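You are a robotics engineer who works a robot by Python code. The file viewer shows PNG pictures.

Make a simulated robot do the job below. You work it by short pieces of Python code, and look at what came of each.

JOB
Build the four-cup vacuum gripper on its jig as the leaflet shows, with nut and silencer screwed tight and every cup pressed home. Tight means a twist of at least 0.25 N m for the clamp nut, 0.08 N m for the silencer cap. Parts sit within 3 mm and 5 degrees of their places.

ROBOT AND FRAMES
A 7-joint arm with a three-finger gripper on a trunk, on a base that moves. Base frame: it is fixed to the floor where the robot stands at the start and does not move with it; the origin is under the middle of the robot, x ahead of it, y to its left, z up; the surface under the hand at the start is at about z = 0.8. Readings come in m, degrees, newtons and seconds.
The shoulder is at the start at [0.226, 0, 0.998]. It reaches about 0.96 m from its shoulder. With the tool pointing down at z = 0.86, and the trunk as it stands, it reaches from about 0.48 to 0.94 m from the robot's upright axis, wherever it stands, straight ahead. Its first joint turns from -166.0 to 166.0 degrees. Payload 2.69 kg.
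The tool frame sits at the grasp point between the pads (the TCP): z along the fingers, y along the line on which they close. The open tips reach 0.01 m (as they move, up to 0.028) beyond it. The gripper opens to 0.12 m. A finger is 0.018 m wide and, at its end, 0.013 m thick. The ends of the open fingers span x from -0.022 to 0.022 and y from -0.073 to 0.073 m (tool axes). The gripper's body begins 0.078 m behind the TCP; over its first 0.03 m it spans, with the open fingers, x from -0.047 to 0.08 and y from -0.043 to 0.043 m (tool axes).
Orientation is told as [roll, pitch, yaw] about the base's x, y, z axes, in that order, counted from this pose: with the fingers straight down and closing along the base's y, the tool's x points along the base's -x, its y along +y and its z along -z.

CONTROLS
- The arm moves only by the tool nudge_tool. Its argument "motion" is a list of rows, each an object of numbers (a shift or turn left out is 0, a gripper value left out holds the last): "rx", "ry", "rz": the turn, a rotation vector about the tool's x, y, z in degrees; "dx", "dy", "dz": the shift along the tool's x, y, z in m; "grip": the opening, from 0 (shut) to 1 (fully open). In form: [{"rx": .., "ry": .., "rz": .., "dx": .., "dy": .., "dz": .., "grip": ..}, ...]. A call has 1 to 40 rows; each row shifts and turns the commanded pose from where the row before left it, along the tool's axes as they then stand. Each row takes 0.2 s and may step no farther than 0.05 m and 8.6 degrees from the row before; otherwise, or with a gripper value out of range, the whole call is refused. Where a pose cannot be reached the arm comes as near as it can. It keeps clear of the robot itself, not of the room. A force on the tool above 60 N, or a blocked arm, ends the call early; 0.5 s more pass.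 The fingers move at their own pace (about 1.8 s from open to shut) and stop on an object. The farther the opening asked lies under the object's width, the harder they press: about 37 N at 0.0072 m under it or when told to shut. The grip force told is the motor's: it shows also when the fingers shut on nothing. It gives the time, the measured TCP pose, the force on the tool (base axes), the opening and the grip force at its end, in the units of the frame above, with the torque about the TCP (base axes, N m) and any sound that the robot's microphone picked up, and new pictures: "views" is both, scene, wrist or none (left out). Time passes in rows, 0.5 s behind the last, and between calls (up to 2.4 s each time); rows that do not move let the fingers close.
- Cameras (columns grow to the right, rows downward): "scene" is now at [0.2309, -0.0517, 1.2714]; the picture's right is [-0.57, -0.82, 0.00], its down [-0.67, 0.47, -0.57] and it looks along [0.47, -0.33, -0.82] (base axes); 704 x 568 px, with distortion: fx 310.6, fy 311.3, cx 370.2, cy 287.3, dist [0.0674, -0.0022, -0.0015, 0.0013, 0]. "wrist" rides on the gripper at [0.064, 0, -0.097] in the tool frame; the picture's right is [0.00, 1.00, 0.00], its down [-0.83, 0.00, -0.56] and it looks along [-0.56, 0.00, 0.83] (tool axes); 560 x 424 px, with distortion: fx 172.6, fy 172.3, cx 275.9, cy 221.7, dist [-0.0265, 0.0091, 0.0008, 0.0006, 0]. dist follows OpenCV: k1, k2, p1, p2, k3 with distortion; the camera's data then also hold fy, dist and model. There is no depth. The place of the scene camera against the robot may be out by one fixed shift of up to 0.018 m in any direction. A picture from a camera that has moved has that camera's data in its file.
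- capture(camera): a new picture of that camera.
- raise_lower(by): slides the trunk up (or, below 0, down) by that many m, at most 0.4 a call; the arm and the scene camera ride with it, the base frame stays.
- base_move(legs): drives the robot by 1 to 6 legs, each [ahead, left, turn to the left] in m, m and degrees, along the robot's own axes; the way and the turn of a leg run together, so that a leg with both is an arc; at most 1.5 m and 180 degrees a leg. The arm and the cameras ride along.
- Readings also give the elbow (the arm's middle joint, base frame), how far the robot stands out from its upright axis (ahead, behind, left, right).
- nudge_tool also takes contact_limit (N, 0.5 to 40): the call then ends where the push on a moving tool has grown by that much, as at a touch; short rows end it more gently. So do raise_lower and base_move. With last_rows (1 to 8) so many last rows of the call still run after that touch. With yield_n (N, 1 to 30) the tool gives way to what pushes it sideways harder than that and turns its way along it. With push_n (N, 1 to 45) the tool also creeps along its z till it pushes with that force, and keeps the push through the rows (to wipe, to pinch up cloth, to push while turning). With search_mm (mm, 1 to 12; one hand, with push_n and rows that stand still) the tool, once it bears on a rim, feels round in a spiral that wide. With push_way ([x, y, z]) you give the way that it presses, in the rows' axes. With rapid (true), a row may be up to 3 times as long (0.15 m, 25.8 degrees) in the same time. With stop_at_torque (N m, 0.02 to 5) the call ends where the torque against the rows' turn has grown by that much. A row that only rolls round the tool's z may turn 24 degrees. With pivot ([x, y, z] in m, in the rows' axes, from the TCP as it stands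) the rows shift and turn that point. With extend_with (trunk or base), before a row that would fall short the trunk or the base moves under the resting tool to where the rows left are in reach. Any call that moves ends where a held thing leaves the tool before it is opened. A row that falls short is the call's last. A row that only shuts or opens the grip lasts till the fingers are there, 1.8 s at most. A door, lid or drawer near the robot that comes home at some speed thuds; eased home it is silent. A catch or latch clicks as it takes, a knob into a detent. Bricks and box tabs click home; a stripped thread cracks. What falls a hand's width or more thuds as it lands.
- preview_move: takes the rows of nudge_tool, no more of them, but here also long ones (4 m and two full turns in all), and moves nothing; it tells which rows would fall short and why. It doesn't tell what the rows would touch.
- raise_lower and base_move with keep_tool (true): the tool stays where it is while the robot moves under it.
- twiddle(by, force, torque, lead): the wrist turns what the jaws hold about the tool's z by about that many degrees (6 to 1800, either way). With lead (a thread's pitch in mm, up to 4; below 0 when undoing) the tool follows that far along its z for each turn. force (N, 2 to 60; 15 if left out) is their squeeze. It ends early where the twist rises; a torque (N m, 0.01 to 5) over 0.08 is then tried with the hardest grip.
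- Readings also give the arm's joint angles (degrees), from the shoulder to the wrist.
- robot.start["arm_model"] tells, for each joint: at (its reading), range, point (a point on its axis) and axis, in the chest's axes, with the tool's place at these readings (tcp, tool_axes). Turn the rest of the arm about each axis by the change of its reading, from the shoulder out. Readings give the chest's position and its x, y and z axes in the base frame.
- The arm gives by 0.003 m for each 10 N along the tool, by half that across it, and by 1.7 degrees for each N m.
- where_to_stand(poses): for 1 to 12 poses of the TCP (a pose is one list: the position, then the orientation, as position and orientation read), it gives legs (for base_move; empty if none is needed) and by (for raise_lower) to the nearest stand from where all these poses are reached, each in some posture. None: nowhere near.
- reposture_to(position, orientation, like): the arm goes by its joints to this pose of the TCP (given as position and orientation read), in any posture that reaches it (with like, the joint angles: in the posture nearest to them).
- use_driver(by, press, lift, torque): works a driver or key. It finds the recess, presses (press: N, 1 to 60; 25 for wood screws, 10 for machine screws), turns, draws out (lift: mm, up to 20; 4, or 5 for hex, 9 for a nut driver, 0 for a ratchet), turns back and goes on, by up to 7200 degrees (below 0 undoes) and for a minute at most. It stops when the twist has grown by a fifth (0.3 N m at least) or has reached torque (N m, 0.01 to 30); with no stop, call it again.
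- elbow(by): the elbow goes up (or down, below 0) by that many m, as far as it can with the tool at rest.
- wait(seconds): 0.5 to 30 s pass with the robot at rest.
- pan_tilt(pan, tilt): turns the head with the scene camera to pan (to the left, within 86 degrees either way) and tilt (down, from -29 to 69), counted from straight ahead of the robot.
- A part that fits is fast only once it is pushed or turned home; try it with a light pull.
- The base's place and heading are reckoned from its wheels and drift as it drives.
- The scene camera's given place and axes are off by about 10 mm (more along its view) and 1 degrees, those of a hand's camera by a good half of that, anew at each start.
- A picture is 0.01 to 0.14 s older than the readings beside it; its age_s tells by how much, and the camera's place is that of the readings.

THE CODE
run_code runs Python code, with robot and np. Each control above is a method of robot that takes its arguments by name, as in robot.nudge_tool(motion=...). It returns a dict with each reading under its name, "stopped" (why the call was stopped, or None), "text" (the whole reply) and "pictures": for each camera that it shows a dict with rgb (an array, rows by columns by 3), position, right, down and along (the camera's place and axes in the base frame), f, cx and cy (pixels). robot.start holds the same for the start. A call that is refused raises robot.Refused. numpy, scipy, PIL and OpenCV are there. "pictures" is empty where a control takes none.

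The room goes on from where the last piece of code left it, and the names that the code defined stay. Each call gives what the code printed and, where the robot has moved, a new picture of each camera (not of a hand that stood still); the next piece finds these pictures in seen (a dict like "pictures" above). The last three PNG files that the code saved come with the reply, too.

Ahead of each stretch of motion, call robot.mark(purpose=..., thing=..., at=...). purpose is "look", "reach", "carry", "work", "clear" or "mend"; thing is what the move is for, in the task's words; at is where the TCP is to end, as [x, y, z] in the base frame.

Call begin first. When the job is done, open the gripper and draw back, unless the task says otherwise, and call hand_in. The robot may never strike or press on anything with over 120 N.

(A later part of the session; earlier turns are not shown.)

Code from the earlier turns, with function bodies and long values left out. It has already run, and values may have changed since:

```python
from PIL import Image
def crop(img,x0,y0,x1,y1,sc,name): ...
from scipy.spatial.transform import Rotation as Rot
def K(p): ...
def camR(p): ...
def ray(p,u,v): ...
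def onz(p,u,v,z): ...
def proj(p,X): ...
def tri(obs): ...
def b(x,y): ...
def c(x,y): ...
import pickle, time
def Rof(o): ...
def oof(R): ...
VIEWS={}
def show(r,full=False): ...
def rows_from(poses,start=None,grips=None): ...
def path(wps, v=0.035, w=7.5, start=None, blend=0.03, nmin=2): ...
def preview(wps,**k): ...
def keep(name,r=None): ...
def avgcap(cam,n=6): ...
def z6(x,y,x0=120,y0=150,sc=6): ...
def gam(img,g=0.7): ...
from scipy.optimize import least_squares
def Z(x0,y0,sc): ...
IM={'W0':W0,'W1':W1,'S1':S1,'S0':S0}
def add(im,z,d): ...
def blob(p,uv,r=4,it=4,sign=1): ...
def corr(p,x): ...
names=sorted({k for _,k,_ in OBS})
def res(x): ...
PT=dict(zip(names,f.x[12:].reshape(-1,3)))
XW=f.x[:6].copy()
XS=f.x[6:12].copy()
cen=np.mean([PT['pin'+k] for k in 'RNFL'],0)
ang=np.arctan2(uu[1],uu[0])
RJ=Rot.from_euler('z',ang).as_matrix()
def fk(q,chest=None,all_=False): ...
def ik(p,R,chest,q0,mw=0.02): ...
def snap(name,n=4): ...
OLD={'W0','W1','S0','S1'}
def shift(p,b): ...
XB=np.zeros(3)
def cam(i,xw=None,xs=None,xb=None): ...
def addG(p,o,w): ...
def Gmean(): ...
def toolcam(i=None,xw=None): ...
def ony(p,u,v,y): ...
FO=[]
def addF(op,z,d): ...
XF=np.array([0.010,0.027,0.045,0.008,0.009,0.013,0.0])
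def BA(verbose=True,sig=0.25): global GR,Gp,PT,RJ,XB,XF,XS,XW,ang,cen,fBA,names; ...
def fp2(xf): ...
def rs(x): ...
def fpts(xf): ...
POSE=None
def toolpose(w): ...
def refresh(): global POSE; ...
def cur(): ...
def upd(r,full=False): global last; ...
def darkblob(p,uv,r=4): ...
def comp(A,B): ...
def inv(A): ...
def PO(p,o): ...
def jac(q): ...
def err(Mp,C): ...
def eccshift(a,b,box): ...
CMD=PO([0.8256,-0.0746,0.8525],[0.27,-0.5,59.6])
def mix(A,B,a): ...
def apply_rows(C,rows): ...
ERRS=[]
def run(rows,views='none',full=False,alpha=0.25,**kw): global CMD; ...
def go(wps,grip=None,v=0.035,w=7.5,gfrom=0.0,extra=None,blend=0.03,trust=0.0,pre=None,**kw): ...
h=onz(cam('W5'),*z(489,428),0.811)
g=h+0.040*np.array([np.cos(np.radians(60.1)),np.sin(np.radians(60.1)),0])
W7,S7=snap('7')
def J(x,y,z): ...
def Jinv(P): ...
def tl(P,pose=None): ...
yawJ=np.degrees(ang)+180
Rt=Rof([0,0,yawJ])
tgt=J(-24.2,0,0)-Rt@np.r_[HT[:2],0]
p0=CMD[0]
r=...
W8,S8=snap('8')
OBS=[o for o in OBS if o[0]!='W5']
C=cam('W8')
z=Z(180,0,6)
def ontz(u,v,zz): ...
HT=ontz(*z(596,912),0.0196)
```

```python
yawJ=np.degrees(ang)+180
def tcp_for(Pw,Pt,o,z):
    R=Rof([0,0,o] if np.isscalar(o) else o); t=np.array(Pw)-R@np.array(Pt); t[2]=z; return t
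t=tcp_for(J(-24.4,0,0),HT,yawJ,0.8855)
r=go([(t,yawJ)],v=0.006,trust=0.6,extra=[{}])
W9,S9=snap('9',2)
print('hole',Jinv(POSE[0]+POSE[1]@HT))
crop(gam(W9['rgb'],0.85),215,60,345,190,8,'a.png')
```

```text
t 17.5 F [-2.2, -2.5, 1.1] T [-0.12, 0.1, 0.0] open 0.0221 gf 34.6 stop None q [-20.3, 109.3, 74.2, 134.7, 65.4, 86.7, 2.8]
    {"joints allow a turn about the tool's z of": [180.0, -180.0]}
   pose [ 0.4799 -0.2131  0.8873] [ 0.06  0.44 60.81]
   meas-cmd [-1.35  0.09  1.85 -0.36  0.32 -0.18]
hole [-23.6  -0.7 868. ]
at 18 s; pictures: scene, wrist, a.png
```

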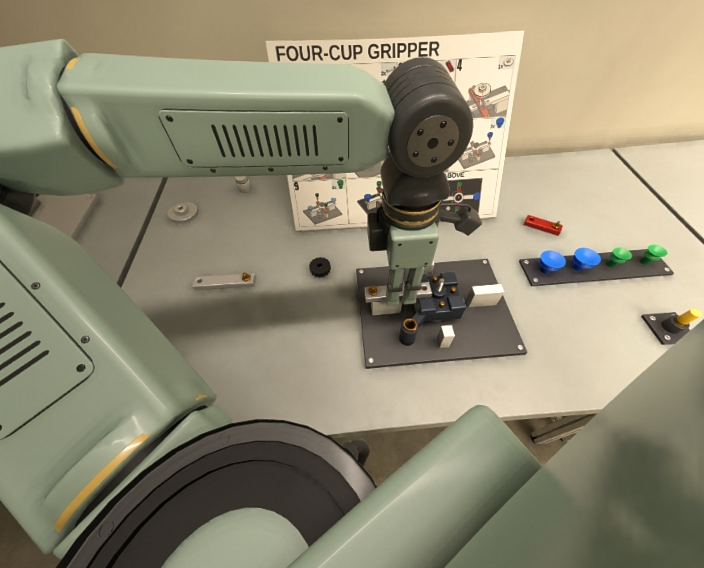

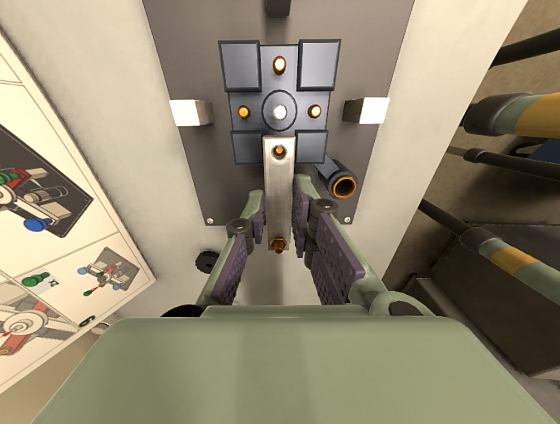

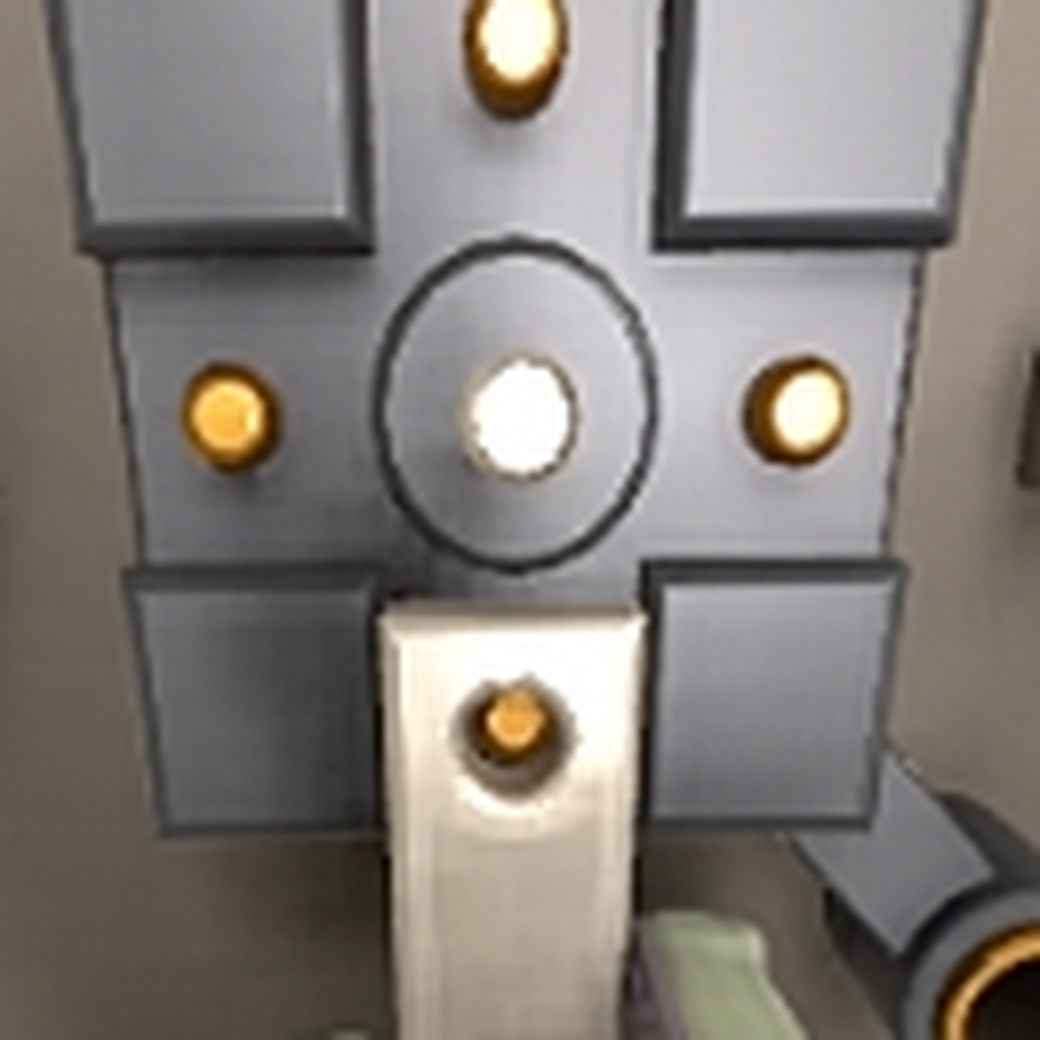

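```python
def vert_height(C,uv_top,uv_bot,ztop):
    P=onz(C,*uv_top,ztop); zs=np.linspace(ztop-0.05,ztop+0.05,1001); pr=proj(C,np.c_[np.full(1001,P[0]),np.full(1001,P[1]),zs]); d=np.linalg.norm(pr-uv_bot,axis=1); return zs[d.argmin()],d.min()
z=Z(385,120,8);print(vert_height(cam('W5'),z(522,130),z(437,113),0.8105),vert_height(cam('W5'),z(122,930),z(72,893),0.8105))
z=Z(215,60,8);C=cam('W9')
for k,xy in dict(pinL=(515,720),pinF=(223,413),pinN=(807,408),pinR=(517,33),stud=(523,417)).items(): print(k,[Jinv(onz(C,*z(*xy),zz)) for zz in([0.8535,0.856] if k!='stud' else [0.8813])])
for xy in [(512,738),(378,605),(648,605)]: print([Jinv(onz(C,*z(*xy),zz)) for zz in[0.8677]])
print(tri([(cam('W8'),*Z(180,0,6)(381,657)),(C,*z(223,413)),(cam('W2'),*Z(110,0,4)(427,384)),(cam('W1'),*Z(170,55,6)(446,617))]))
crop(gam(S9['rgb'],0.8),355,265,475,345,12,'a.png')
```

```text
(np.float64(0.8), np.float64(0.25585808410586297)) (np.float64(0.8003), np.float64(1.400755053185636))
pinL [array([-25. ,  -0.9, 853.5]), array([-24.5,  -0.8, 856. ])]
pinF [array([  0.1,  24.1, 853.5]), array([  0.1,  23.7, 856. ])]
pinN [array([  0.1, -25.6, 853.5]), array([  0.1, -25.1, 856. ])]
pinR [array([ 24.5,  -0.9, 853.5]), array([ 24.1,  -0.8, 856. ])]
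stud [array([ -0.2,  -1.1, 881.3])]
[array([-23.8,  -0.5, 867.7])]
[array([-13.3,  10.5, 867.7])]
[array([-13.5, -11.5, 867.7])]
(array([ 0.471 , -0.2812,  0.8543]), [array([ 0.4, -0. ]), array([-0.4,  0.3]), array([ 0.1, -0. ]), array([-0.1, -0. ])])
at 18 s; pictures: a.png
```

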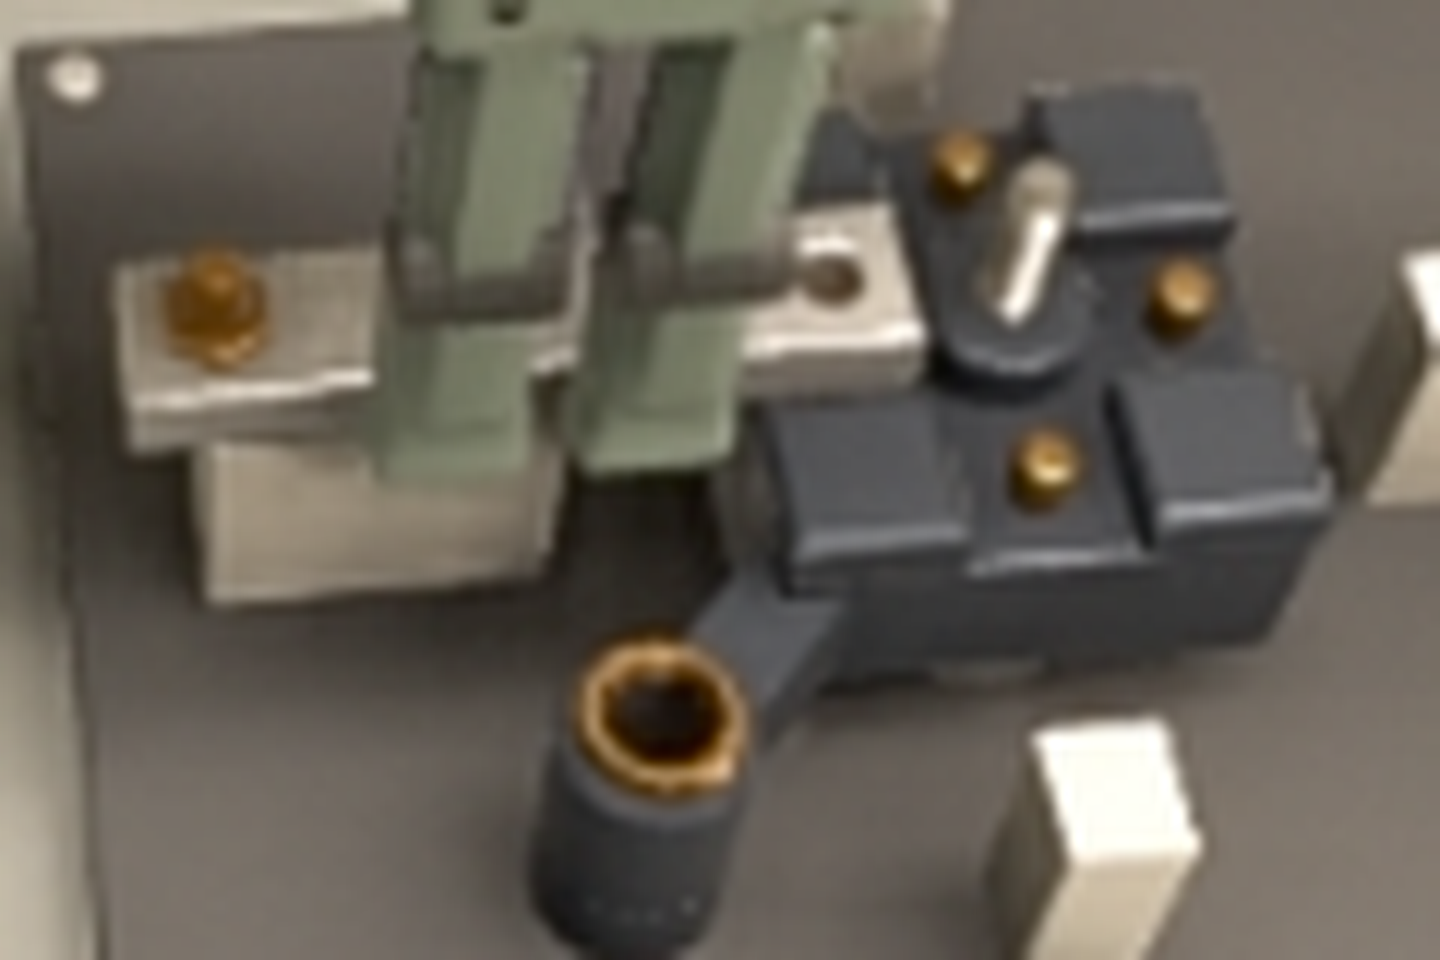

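```python
def JF(F): return np.round(RJ.T@np.array(F),1)
robot.mark(purpose='carry',thing='first long white arm',at=[0.48,-0.213,0.877])
d=RJ@np.array([0.0005,-0.0002,0]);p=CMD[0]+d
r=go([([p[0],p[1],0.8835],yawJ),([p[0],p[1],0.8745],yawJ)],v=0.002,blend=0,contact_limit=6)
print(JF(r['ft_force']),Jinv(POSE[0]+POSE[1]@HT))
W10,S10=snap('10',2)
crop(gam(W10['rgb'],0.85),215,60,345,270,6,'a.png')
crop(gam(S10['rgb'],0.8),355,265,475,345,12,'b.png')
```

```text
t 19.1 F [0.0, -0.7, 0.2] T [0.02, -0.04, 0.0] open 0.0221 gf 33.6 stop stopped in row 5: the force on the tool changed by as much as was asked; the commanded pose now lies on the row's line, as far along as the tool got q [-20.0, 109.3, 75.0, 135.0, 66.0, 86.4, 2.5]
    {"joints allow a turn about the tool's z of": [180.0, -180.0], 'stopped in row 5': "the force on the tool changed by as much as was asked; the commanded pose now lies on the row's line, as far along as the tool got"}
   pose [ 0.4795 -0.2135  0.8821] [-0.05  0.19 60.62]
[0.6 0.3 0.2] [-23.1  -1.  862.6]
at 19 s; pictures: scene, wrist, a.png, b.png
```

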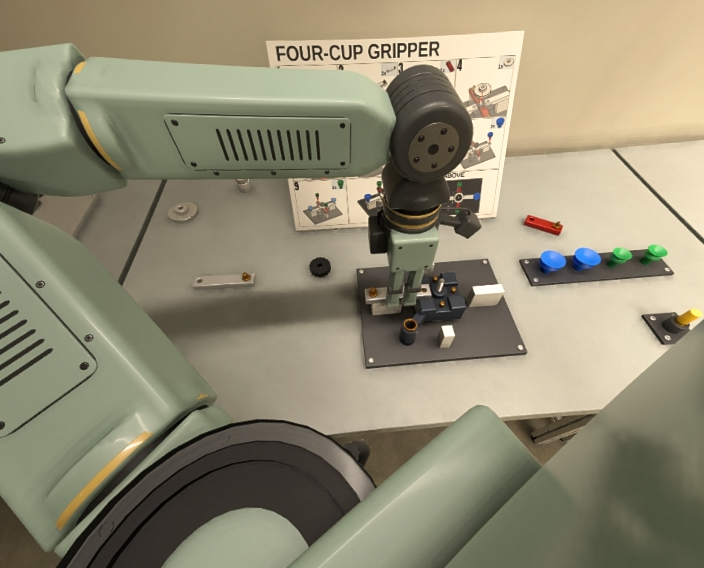

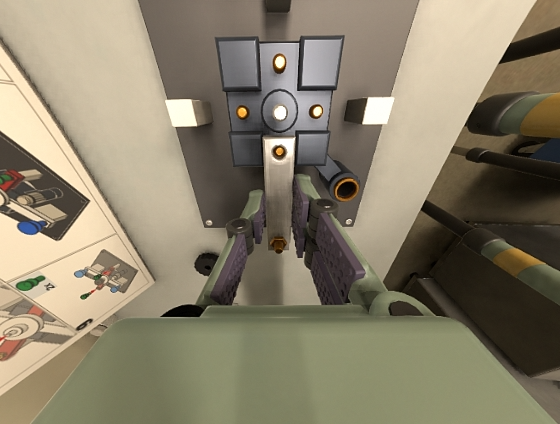

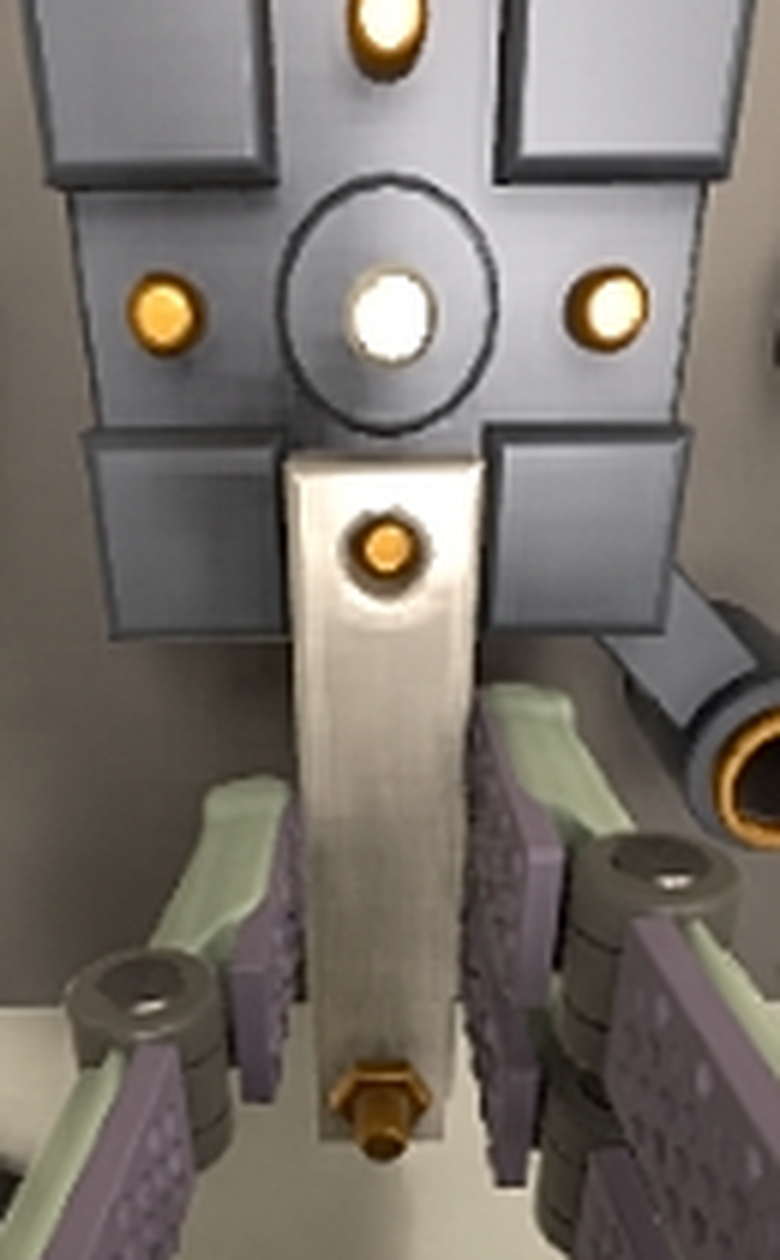

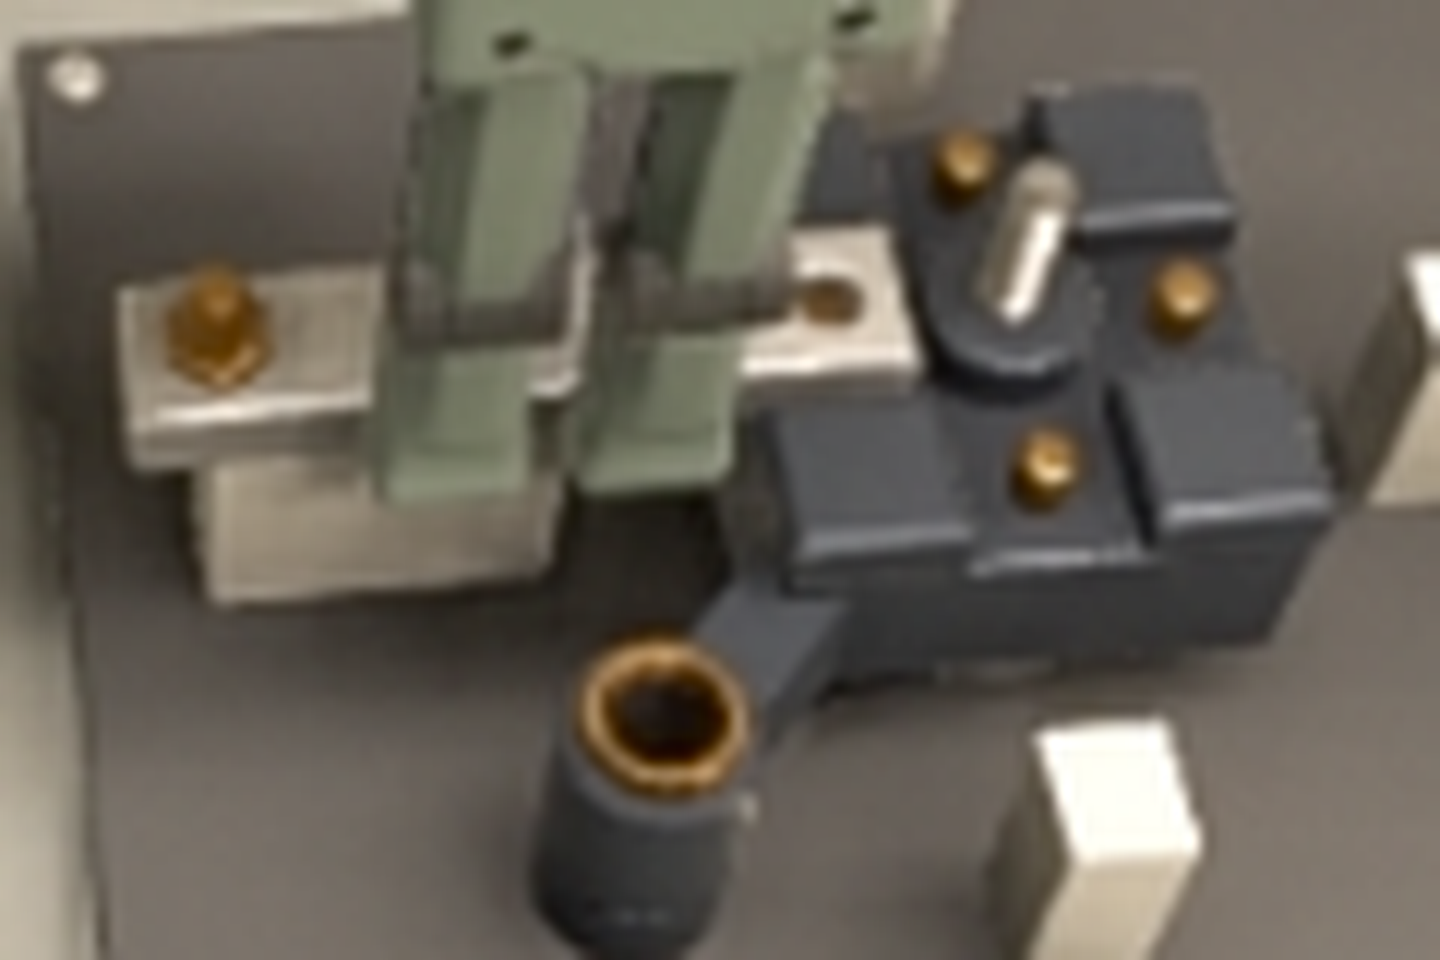

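```python
r=run([{'dz':0.0015}]*5,contact_limit=9)
print(JF(r['ft_force']),Jinv(POSE[0]+POSE[1]@HT))
W11,S11=snap('11',2)
crop(gam(W11['rgb'],0.85),215,60,345,270,6,'a.png')
crop(gam(S11['rgb'],0.8),355,265,475,345,12,'b.png')
```

```text
t 20.4 F [-0.3, 0.6, 0.8] T [0.05, -0.01, 0.0] open 0.0221 gf 33.4 stop stopped in row 4: the force on the tool changed by as much as was asked; the commanded pose now lies on the row's line, as far along as the tool got q [-19.9, 109.5, 75.1, 135.1, 66.0, 86.4, 2.1]
    {"joints allow a turn about the tool's z of": [180.0, -180.0], 'stopped in row 4': "the force on the tool changed by as much as was asked; the commanded pose now lies on the row's line, as far along as the tool got"}
   pose [ 0.479  -0.2134  0.882 ] [-0.14 -0.1  60.97]
[-0.4 -0.6  0.8] [-23.1  -1.2 862.3]
at 20 s; pictures: scene, wrist, a.png, b.png
```

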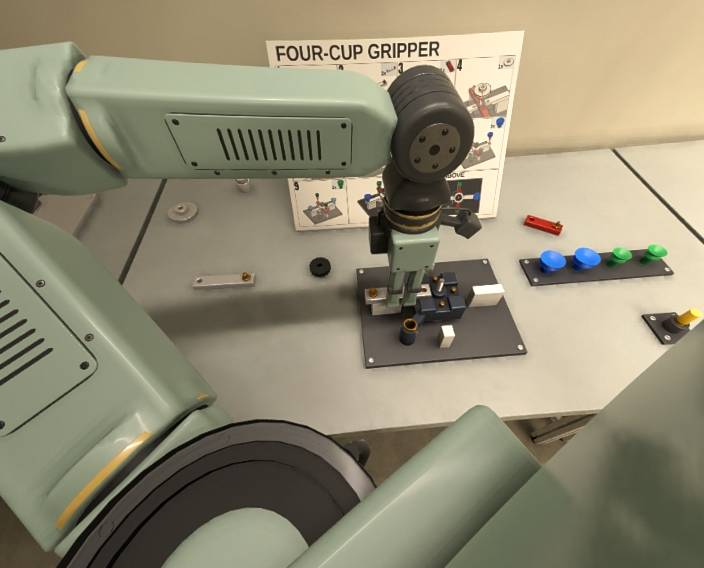

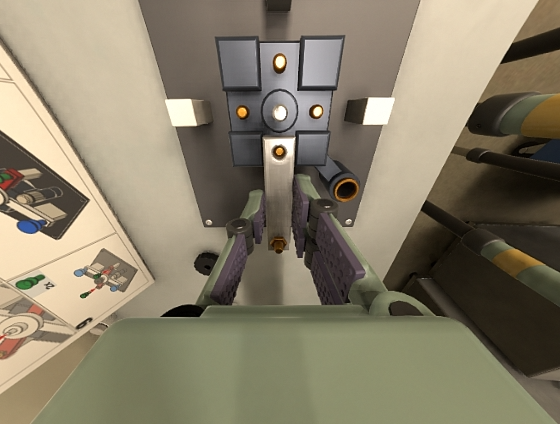

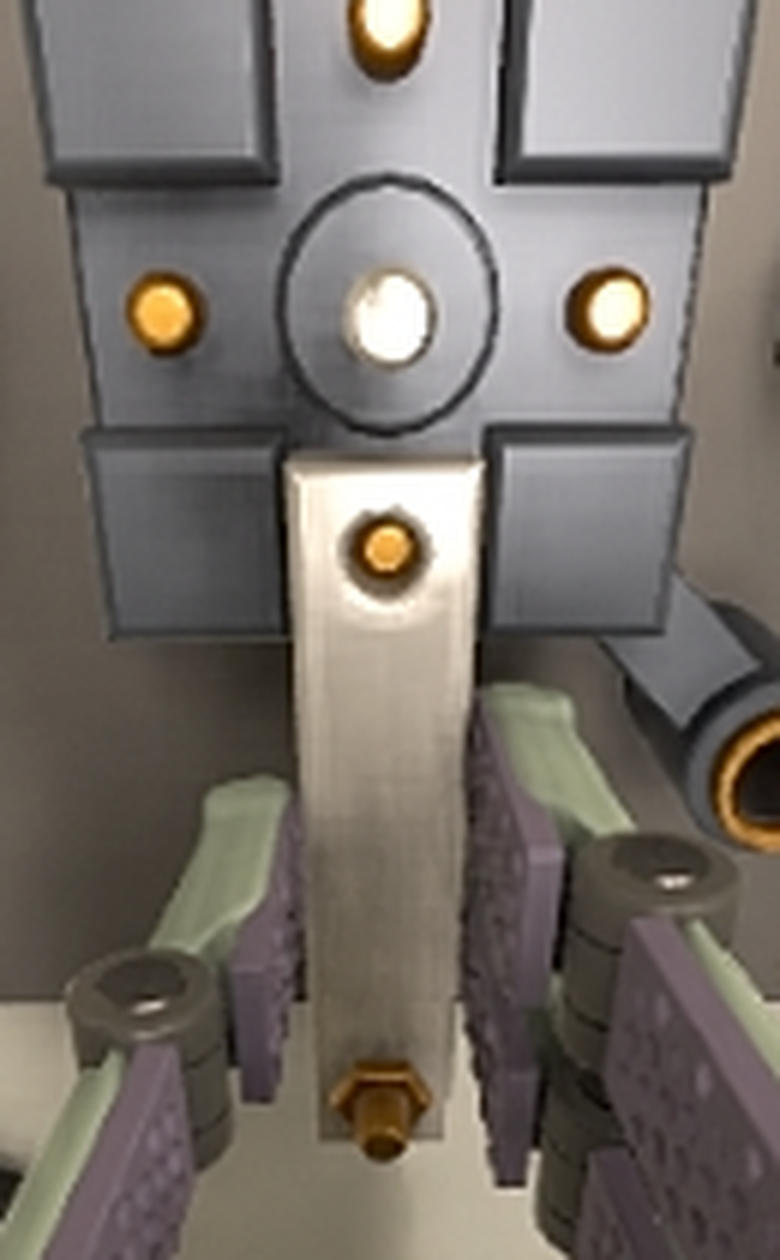

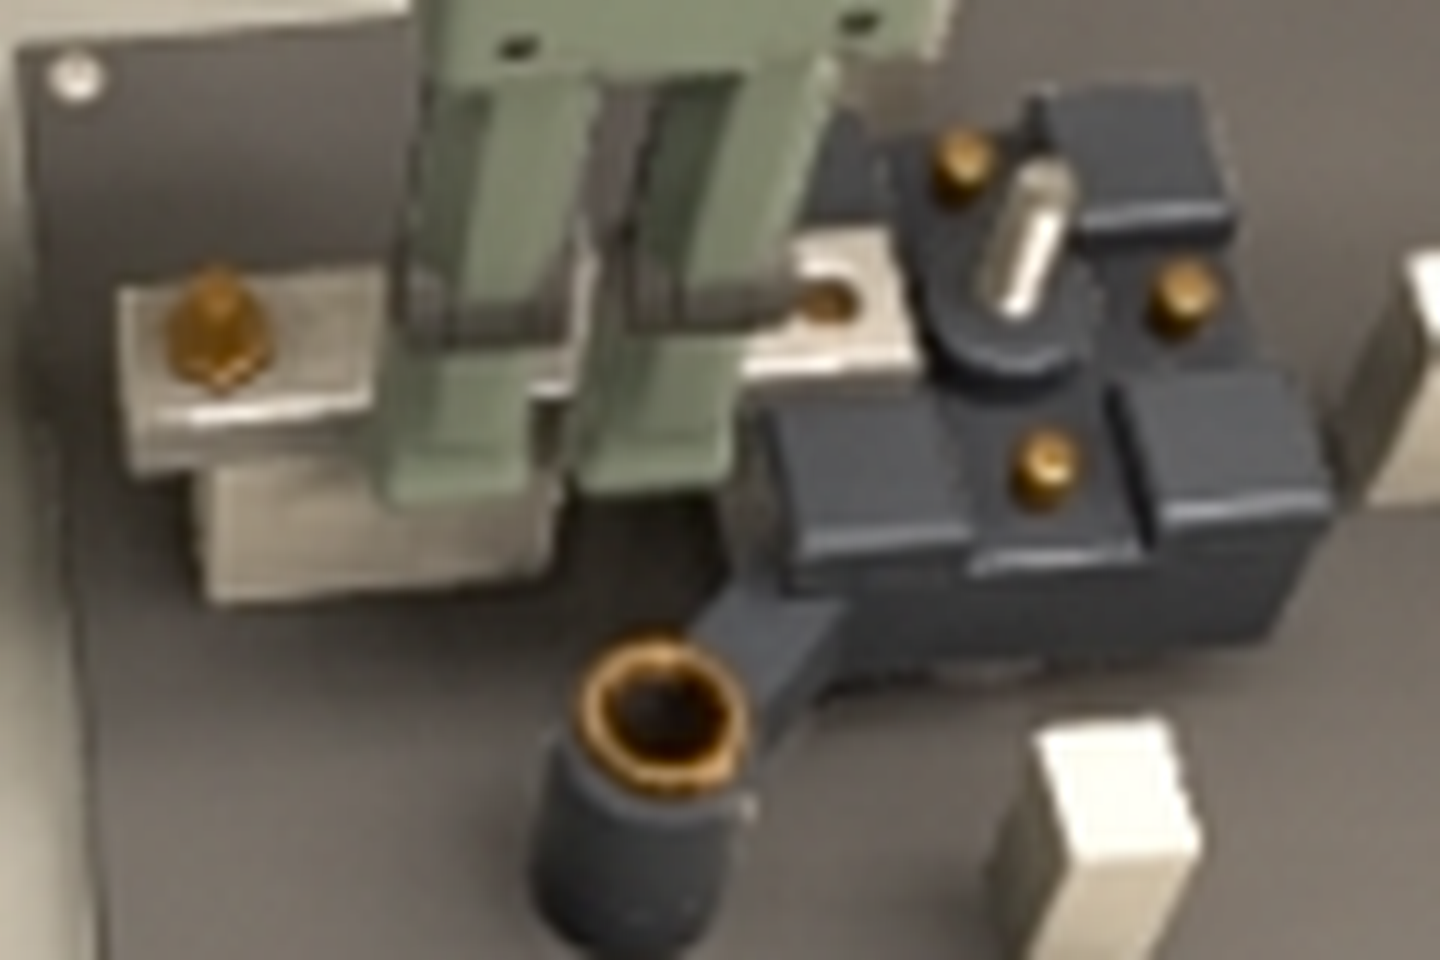

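```python
crop(gam(W11['rgb'],0.85),155,20,405,240,6,'a.png')
crop(gam(W9['rgb'],0.85),155,20,405,240,6,'b.png')
for V in ('7','8','9','10','11'):
    v_=VIEWS[V];p,R=fk(v_['q'],v_['chest']);pp,RR=toolpose(v_['pics']['wrist']);print(V,p,pp,v_['p'],np.round(oof(R),2),np.round(oof(RR),2))
```

```text
7 [ 0.8344 -0.075   0.8318] [ 0.834  -0.0752  0.831 ] [ 0.8329 -0.0745  0.8311] [-0.08 -0.13 60.13] [-0.09 -0.09 60.14]
8 [ 0.4786 -0.2111  0.8995] [ 0.48   -0.2118  0.8981] [ 0.4788 -0.2121  0.8988] [ 0.13  0.1  60.88] [ 0.09  0.07 60.82]
9 [ 0.4794 -0.2131  0.8882] [ 0.4799 -0.2131  0.8873] [ 0.4798 -0.2133  0.8864] [-0.02  0.44 60.73] [ 0.06  0.44 60.81]
10 [ 0.4792 -0.2128  0.8834] [ 0.4795 -0.2135  0.8821] [ 0.4798 -0.2135  0.8818] [-0.03  0.1  60.69] [-0.05  0.19 60.62]
11 [ 0.4786 -0.2123  0.8829] [ 0.479  -0.2134  0.882 ] [ 0.4795 -0.2135  0.8816] [-0.08 -0.15 60.93] [-0.14 -0.1  60.97]
at 20 s; pictures: a.png, b.png
```

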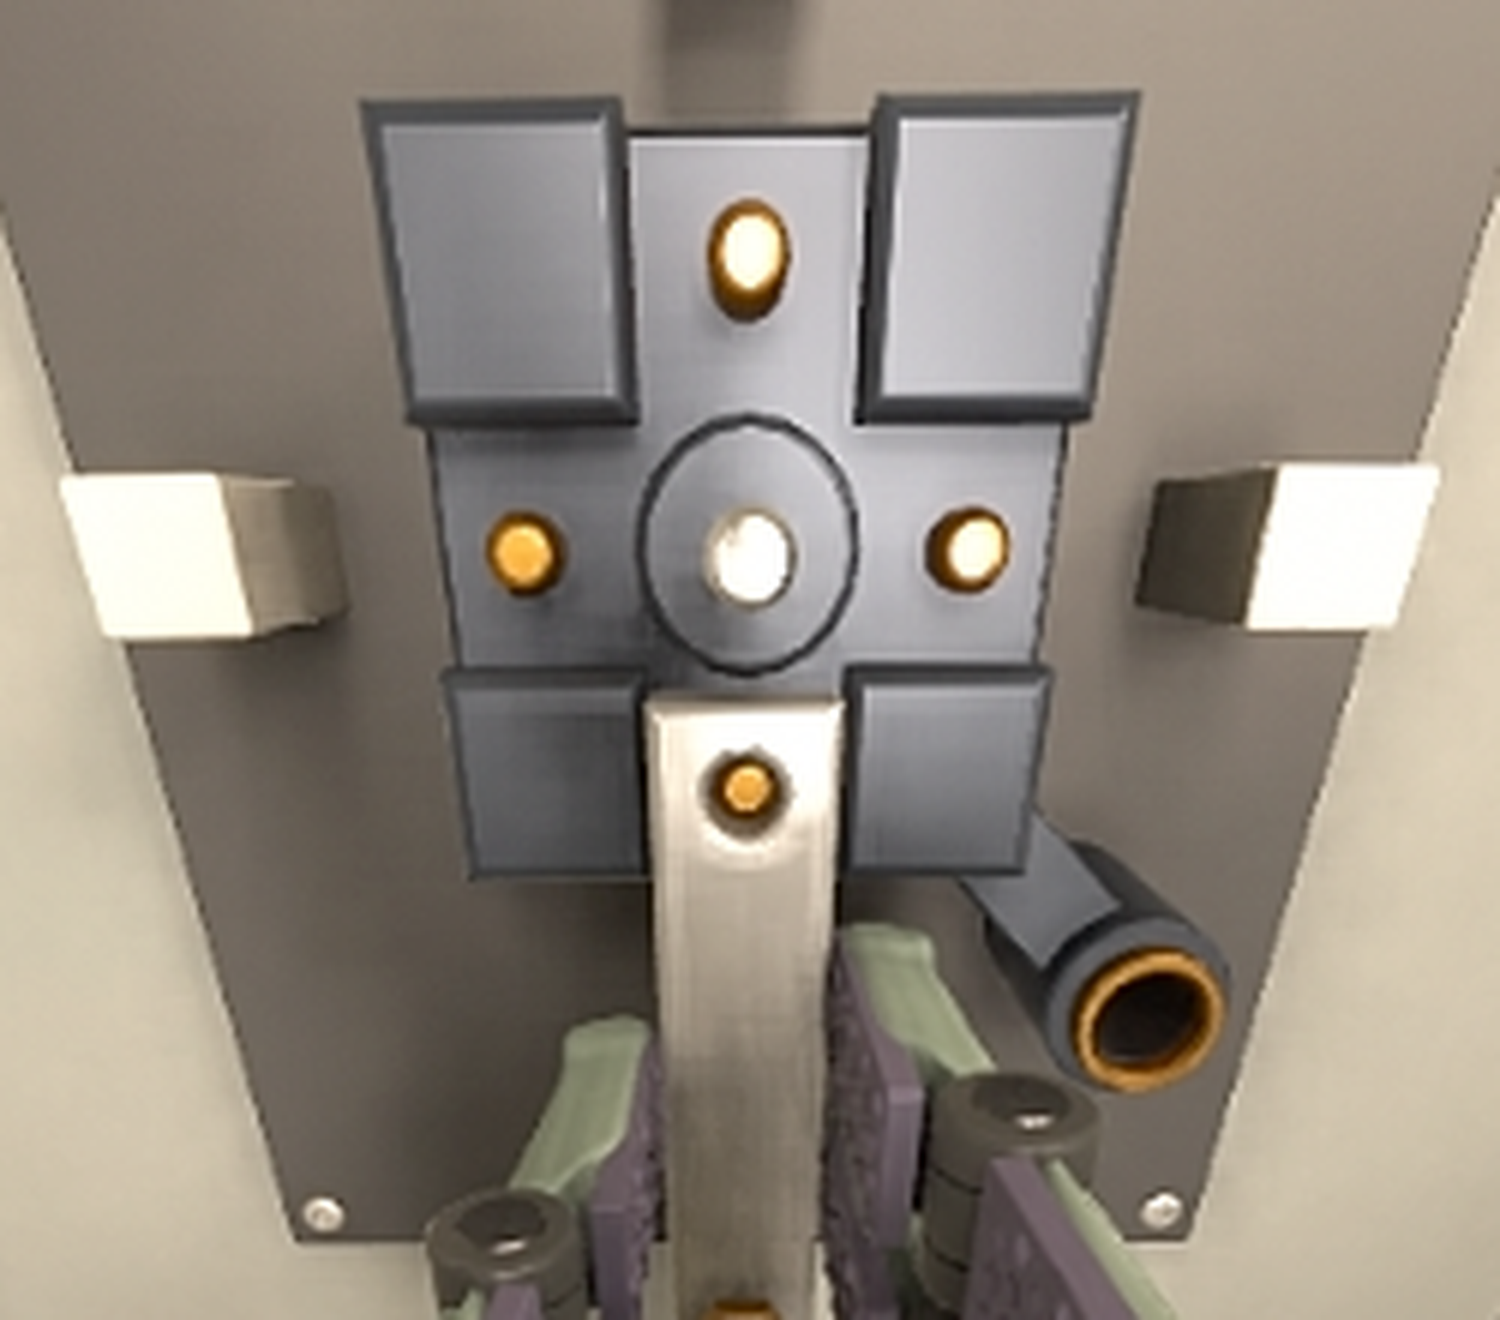

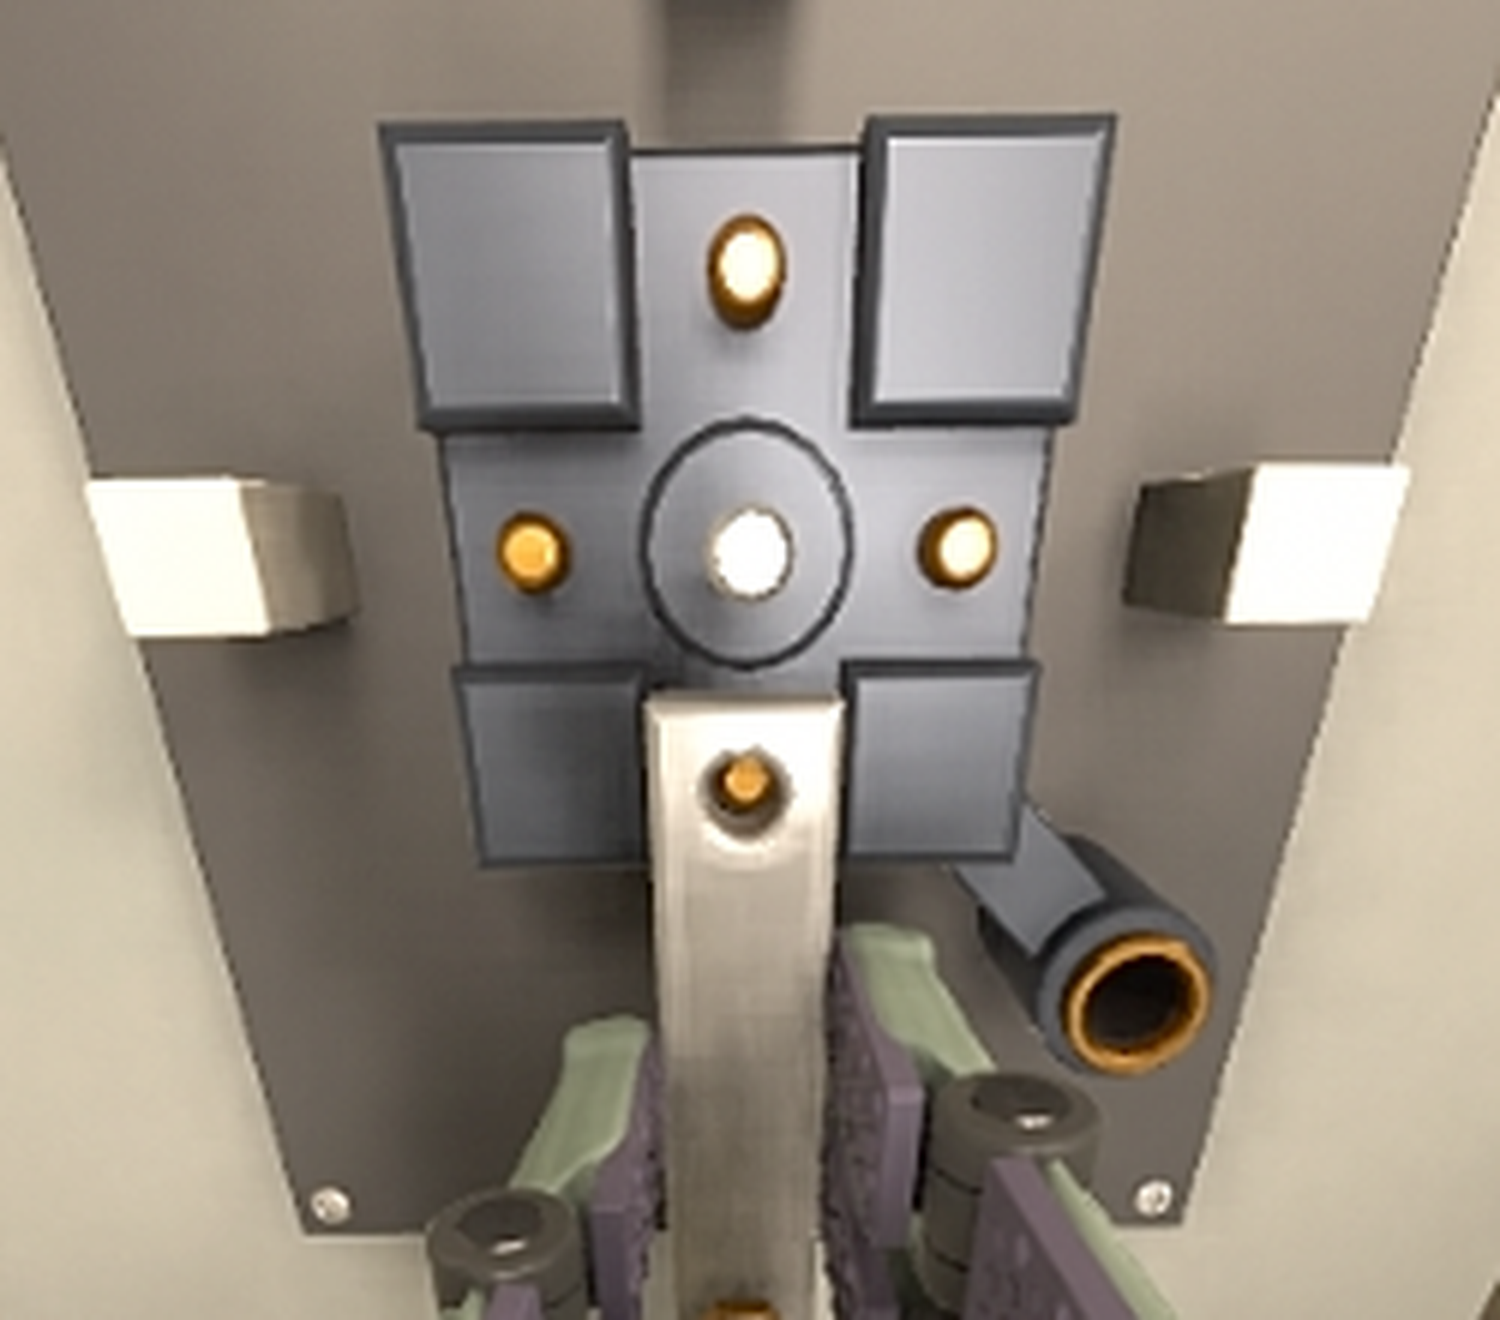

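```python
add('W11',Z(155,20,6),dict(Fro=(61,476),Fri=(218,474),Fli=(252,637),Flo=(104,637),Nri=(1279,465),Nro=(1440,465),Nlo=(1391,629),Nli=(1247,629),pinF=(521,553),pinN=(973,548),pinR=(749,250),pinL=(747,788),stud=(752,556),port=(1150,1021),sFL=(324,1215),sNL=(1162,1210),Lh=(747,791),Lcf=(645,700),Lcn=(848,700)))
add('W11',Z(215,60,6),dict(Lb=(381,1143),Lof=(320,1138),Lon=(443,1138)))
add('W9',Z(155,20,6),dict(Fro=(86,481),Fri=(237,479),Fli=(269,635),Flo=(129,636),Nri=(1256,466),Nro=(1410,466),Nlo=(1365,623),Nli=(1226,624),pinF=(529,551),pinN=(964,546),pinR=(748,266),pinL=(746,778),stud=(751,553),port=(1137,1003),sFL=(330,1205),sNL=(1153,1198)))
add('S11',Z(355,265,12),dict(Lh=(830,302),Lb=(218,285),Lof=(118,288),Lon=(133,420),Lcn=(917,358),Lcf=(890,226),port=(665,712),sFL=(75,77),stud=(1047,178)))
OBS=[o for o in OBS if not(o[1].startswith('pin') and o[0] in('S1','S3','W0'))]
DV={}
_cam=cam
def cam(i,xw=None,xs=None,xb=None,dv=None):
    p=IM[i]
    if i in OLD: p=shift(p,XB if xb is None else xb)
    d=DV.get(i) if dv is None else dv
    if d is not None:
        p=dict(p);Rd=Rot.from_rotvec(d[3:]).as_matrix();p['position']=np.array(p['position'])+d[:3]
        for k in('right','down','along'): p[k]=Rd@np.array(p[k])
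    return corr(p,(XW if xw is None else xw) if i[0]=='W' else (XS if xs is None else xs))
from scipy.sparse import lil_matrix
def BA(verbose=True,sig=0.25,sp=0.0006,sr=0.0012,quiet=False):
    global XW,XS,XB,XF,PT,names,cen,RJ,ang,fBA,yawJ
    cnt={}
    for _,k,_ in OBS: cnt[k]=cnt.get(k,0)+1
    names=sorted(k for k in cnt if cnt[k]>1)
    X0=np.array([tri([(cam(i),*uv) for i,k,uv in OBS if k==n])[0] for n in names])
    by={i:[(names.index(k),uv) for j,k,uv in OBS if j==i and k in names] for i in IM}; by={i:(np.array([a for a,_ in o]),np.array([b for _,b in o])) for i,o in by.items() if o}
    fuv=np.array([o[2] for o in FO]); ix={n:i for i,n in enumerate(names)}; nv=len(by); n0=22+6*nv
    lev=[['sFL','sFR','sNL','sNR'],['pinR','pinN','pinF','pinL'],['a1h','a2h','r1h','r2h'],['cFL','cNL','cNR','yFL','yNL','yNR'],[a+b+c for a,bb in(('F','lr'),('N','lr'),('L','fn'),('R','fn')) for b in bb for c in 'io']]
    def res(x):
        X=x[n0:].reshape(-1,3); D=x[22:n0].reshape(-1,6)
        out=[((proj(cam(i,x[:6],x[6:12],x[12:15],D[j]),X[a])-b)/sig).ravel() for j,(i,(a,b)) in enumerate(by.items())]
        out.append(((proj(toolcam(xw=x[:6]),fpts(x[15:22]))-fuv)/0.5).ravel())
        for g in lev:
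            zz=X[[ix[k] for k in g if k in ix],2]; out.append((zz-zz.mean())/0.0004)
        sc=np.array([1 if i[0]=='W' else 0.3 for i in by])[:,None]
        return np.concatenate(out+[(D[:,:3]/sp/sc).ravel(),(D[:,3:]/sr/sc).ravel(),x[:3]/.004,x[3:6]/.008,x[6:9]/.012,x[9:12]/.015,x[12:15]/.005,[(x[15]-0.0097)/.0005,x[21]/.0005,(x[20]+x[19]-0.022)/.0007]])
    x0=np.r_[XW,XS,XB,XF,np.concatenate([DV.get(i,np.zeros(6)) for i in by]),X0.ravel()]
    f=least_squares(res,x0,loss='soft_l1',x_scale=1e-3,max_nfev=15); fBA=f
    XW,XS,XB,XF=f.x[:6],f.x[6:12],f.x[12:15],f.x[15:22]; XX=f.x[n0:].reshape(-1,3); PT=dict(zip(names,XX)); DV.update(zip(by,f.x[22:n0].reshape(-1,6)))
    sd=np.sqrt(np.diag(np.linalg.inv(f.jac.T@f.jac)))
    print('XW',XW[:3]*1e3,np.degrees(XW[3:]),'sd',sd[:3]*1e3,np.degrees(sd[3:6]),'\nXS',XS[:3]*1e3,np.degrees(XS[3:]),'XB',XB*1e3,'\nXF',XF*1e3,'frms',np.std(proj(toolcam(),fpts(XF))-fuv),'cam in tool',toolcam()['position']*1e3)
    for i,(a,b) in by.items():
        e=proj(cam(i),XX[a])-b
        if not quiet: print(' ',i,len(a),'rms',np.round(np.sqrt((e**2).mean()),2),'dv',np.round(DV[i][:3]*1e3,1),np.round(np.degrees(DV[i][3:]),2),[(names[j],np.round(x,1).tolist()) for j,x in zip(a,e) if np.abs(x).max()>0.8])
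    cen=np.mean([PT['pin'+k] for k in 'RNFL'],0); uu=PT['sNR']+PT['sFR']-PT['sNL']-PT['sFL']; ang=np.arctan2(uu[1],uu[0]); RJ=Rot.from_euler('z',ang).as_matrix();print(cen,np.degrees(ang)); yawJ=np.degrees(ang)+180
    if verbose:
        for n in names:
            if verbose is True or n in verbose: print(n,PT[n],Jinv(PT[n]))
t0=time.time();BA();print(time.time()-t0)
```

```text
XW [-0.56    2.1231 -7.9389] [ 0.0817 -0.3297  0.45  ] sd [0.2339 0.3641 0.7329] [0.0794 0.0871 0.0799] 
XS [ 8.7283 10.6145  8.3215] [ 0.4136  0.6459 -0.0927] XB [ 0.3999  0.1943 -0.1956] 
XF [ 9.7426 28.3344 46.3257  8.7316  8.5523 13.1129  0.3085] frms 0.47940990392523597 cam in tool [  65.6912   -1.8996 -104.607 ]
  W0 31 rms 0.28 dv [ 0.1 -0.2 -0. ] [-0.05 -0.01 -0.02] [('Nri', [-1.0, -0.2])]
  W1 32 rms 0.22 dv [-0.6 -0.5  0.8] [-0.03  0.01  0.05] []
  S1 38 rms 0.17 dv [-0.   0.1  0. ] [-0.    0.01  0.  ] []
  S0 1 rms 0.12 dv [0. 0. 0.] [ 0.   -0.01 -0.  ] []
  W2 24 rms 0.19 dv [-0.2 -0.7  0.2] [-0.01  0.03  0.1 ] []
  W3 7 rms 0.12 dv [-0.2  0.4  0.3] [0.   0.01 0.08] []
  S3 36 rms 0.15 dv [ 0.  -0.1 -0.1] [ 0. -0.  0.] []
  W4 4 rms 0.09 dv [-0.   0.3  0.3] [ 0.03  0.   -0.07] []
  S4 5 rms 0.22 dv [ 0. -0.  0.] [-0.   -0.01 -0.  ] []
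  W6 4 rms 0.07 dv [ 0.1 -0.6 -0.4] [-0.02 -0.02  0.03] []
  W8 11 rms 0.14 dv [-0.2  0.5 -0.3] [ 0.03 -0.01 -0.02] []
  W9 16 rms 0.13 dv [ 0.4  0.2 -0.5] [ 0.02  0.   -0.06] []
  W11 22 rms 0.09 dv [ 0.9  0.4 -0.3] [-0.01  0.01 -0.07] []
  S11 9 rms 0.18 dv [-0.1  0.  -0.1] [ 0.    0.01 -0.  ] []
[ 0.4489 -0.2689  0.856 ] -119.03309910749881
Fli [ 0.5039 -0.2901  0.8481] [ -8.2  58.4 848.1]
Flo [ 0.5191 -0.2988  0.8482] [ -8.   75.9 848.2]
Fri [ 0.496  -0.3038  0.8483] [  7.6  58.1 848.3]
Fro [ 0.5111 -0.3124  0.8483] [  7.8  75.5 848.3]
Lb [ 0.5001 -0.1783  0.8731] [-104.2    0.8  873.1]
Lcf [ 0.4656 -0.2622  0.8598] [-14.1  11.3 859.8]
Lcn [ 0.4461 -0.2513  0.861 ] [-14.1 -11.  861. ]
Lfi [ 0.4838 -0.2219  0.8484] [-58.    7.7 848.4]
Lfo [ 0.5071 -0.1804  0.8482] [-105.7    7.9  848.2]
Lh [ 0.4605 -0.2481  0.8595] [-23.9   0.  859.5]
Lni [ 0.4702 -0.2143  0.8484] [-58.1  -7.9 848.4]
Lno [ 0.4933 -0.1726  0.8484] [-105.8   -8.   848.4]
Lof [ 0.5146 -0.1729  0.8594] [-115.9   10.8  859.4]
Lon [ 0.4968 -0.163   0.8594] [-115.9   -9.5  859.4]
Nli [ 0.4018 -0.2336  0.849 ] [ -8.  -58.3 849. ]
Nlo [ 0.3866 -0.2252  0.8481] [ -8.1 -75.7 848.1]
Nri [ 0.3944 -0.2475  0.8483] [  7.7 -58.  848.3]
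Nro [ 0.3789 -0.2389  0.8481] [  7.7 -75.7 848.1]
Rfi [ 0.4274 -0.323   0.8485] [ 57.7   7.4 848.5]
Rfo [ 0.4041 -0.3651  0.8481] [105.8   7.5 848.1]
Rni [ 0.4145 -0.3157  0.848 ] [ 57.6  -7.4 848. ]
Rno [ 0.3907 -0.3583  0.848 ] [106.4  -7.5 848. ]
a1b [ 0.7794 -0.0368  0.8214] [-363.4  176.3  821.4]
a1h [ 0.7412 -0.1077  0.8107] [-282.9  177.3  810.7]
a2b [ 0.6818 -0.0322  0.8226] [-320.1   88.8  822.6]
a2h [0.7225 0.0365 0.8108] [-399.9   91.1  810.8]
cFL [ 0.4258 -0.4776  0.8062] [193.7  81.1 806.2]
cNL [ 0.389  -0.4573  0.8062] [193.7  39.1 806.2]
cNR [ 0.2763 -0.6602  0.8062] [425.9  39.  806.2]
captop [ 0.9301 -0.1293  0.8322] [-355.7  353.   832.2]
leafL [ 0.7469 -0.1606  0.804 ] [-239.4  208.   804. ]
nut [ 0.6323 -0.1527  0.8145] [-190.7  104.   814.5]
pinF [ 0.4701 -0.2807  0.8561] [ -0.   24.2 856.1]
pinL [ 0.4606 -0.2479  0.8561] [-24.1   0.  856.1]
pinN [ 0.4278 -0.2572  0.856 ] [ -0.  -24.1 856. ]
pinR [ 0.437 -0.29   0.856] [ 24.1  -0.1 856. ]
port [ 0.4274 -0.1942  0.8545] [-55.  -55.1 854.5]
r1h [0.5599 0.1521 0.8107] [-422.  -107.3  810.7]
r2h [ 0.4933 -0.573   0.8108] [244.3 186.5 810.8]
sFL [ 0.5805 -0.2096  0.8099] [-115.8   86.3  809.9]
sFR [ 0.4679 -0.4123  0.81  ] [116.1  86.2 810. ]
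sNL [ 0.43   -0.1261  0.81  ] [-115.7  -85.9  810. ]
sNR [ 0.3177 -0.3284  0.8099] [115.6 -85.8 809.9]
stud [ 0.4489 -0.2689  0.883 ] [ -0.1   0.  883. ]
washh [0.9231 0.0065 0.8153] [-471.   281.   815.3]
yFL [ 0.2363 -0.5425  0.8062] [342.4 -53.1 806.2]
yNL [ 0.2066 -0.5257  0.8063] [342.  -87.2 806.3]
yNR [ 0.1901 -0.5556  0.8062] [376.2 -87.1 806.2]
ytop [ 0.2128 -0.5498  0.8487] [360.1 -70.1 848.7]
11.069257020950317
at 20 s; pictures: none, as the robot has not moved
```

```python
from PIL import ImageDraw
def overlay(p,C,box,sc,lines,name,g=0.8):
    x0,y0,x1,y1=box; im=Image.fromarray(gam(p['rgb'],g)[y0:y1,x0:x1]).resize(((x1-x0)*sc,(y1-y0)*sc),Image.BICUBIC); d=ImageDraw.Draw(im)
    for L,col in lines:
        q=(proj(C,np.array(L))+.5-[x0,y0])*sc
        if len(q)==1: d.line([q[0][0]-6,q[0][1],q[0][0]+6,q[0][1]],fill=col);d.line([q[0][0],q[0][1]-6,q[0][0],q[0][1]+6],fill=col)
        else: d.line([tuple(x) for x in q],fill=col,width=1)
    im.save(name)
def rect(u0,u1,v0,v1,z): return [J(u0,v0,z),J(u1,v0,z),J(u1,v1,z),J(u0,v1,z),J(u0,v0,z)]
overlay(S11,cam('S11'),(358,280,438,325),18,[(rect(-114,-14,-11,11,0.8483),'lime'),(rect(-114,-14,-11,11,0.8588),'cyan'),(rect(-114,-14,-11,11,0.862),'red'),(rect(-106,-58,-8,8,0.808),'yellow')],'a.png')
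a2=PT['a2h'];dd=PT['a2b']-a2;dd[2]=0;dd/=np.linalg.norm(dd);nn=np.array([-dd[1],dd[0],0])
def r2(z): return [np.r_[(a2+a*dd+b*nn)[:2],z] for a,b in[(-.01,-.011),(.09,-.011),(.09,.011),(-.01,.011),(-.01,-.011)]]
overlay(W7,cam('W7'),(405,125,535,255),9,[(r2(0.8108),'cyan'),(r2(0.8003),'lime')],'b.png')
```

```text
at 20 s; pictures: a.png, b.png
```

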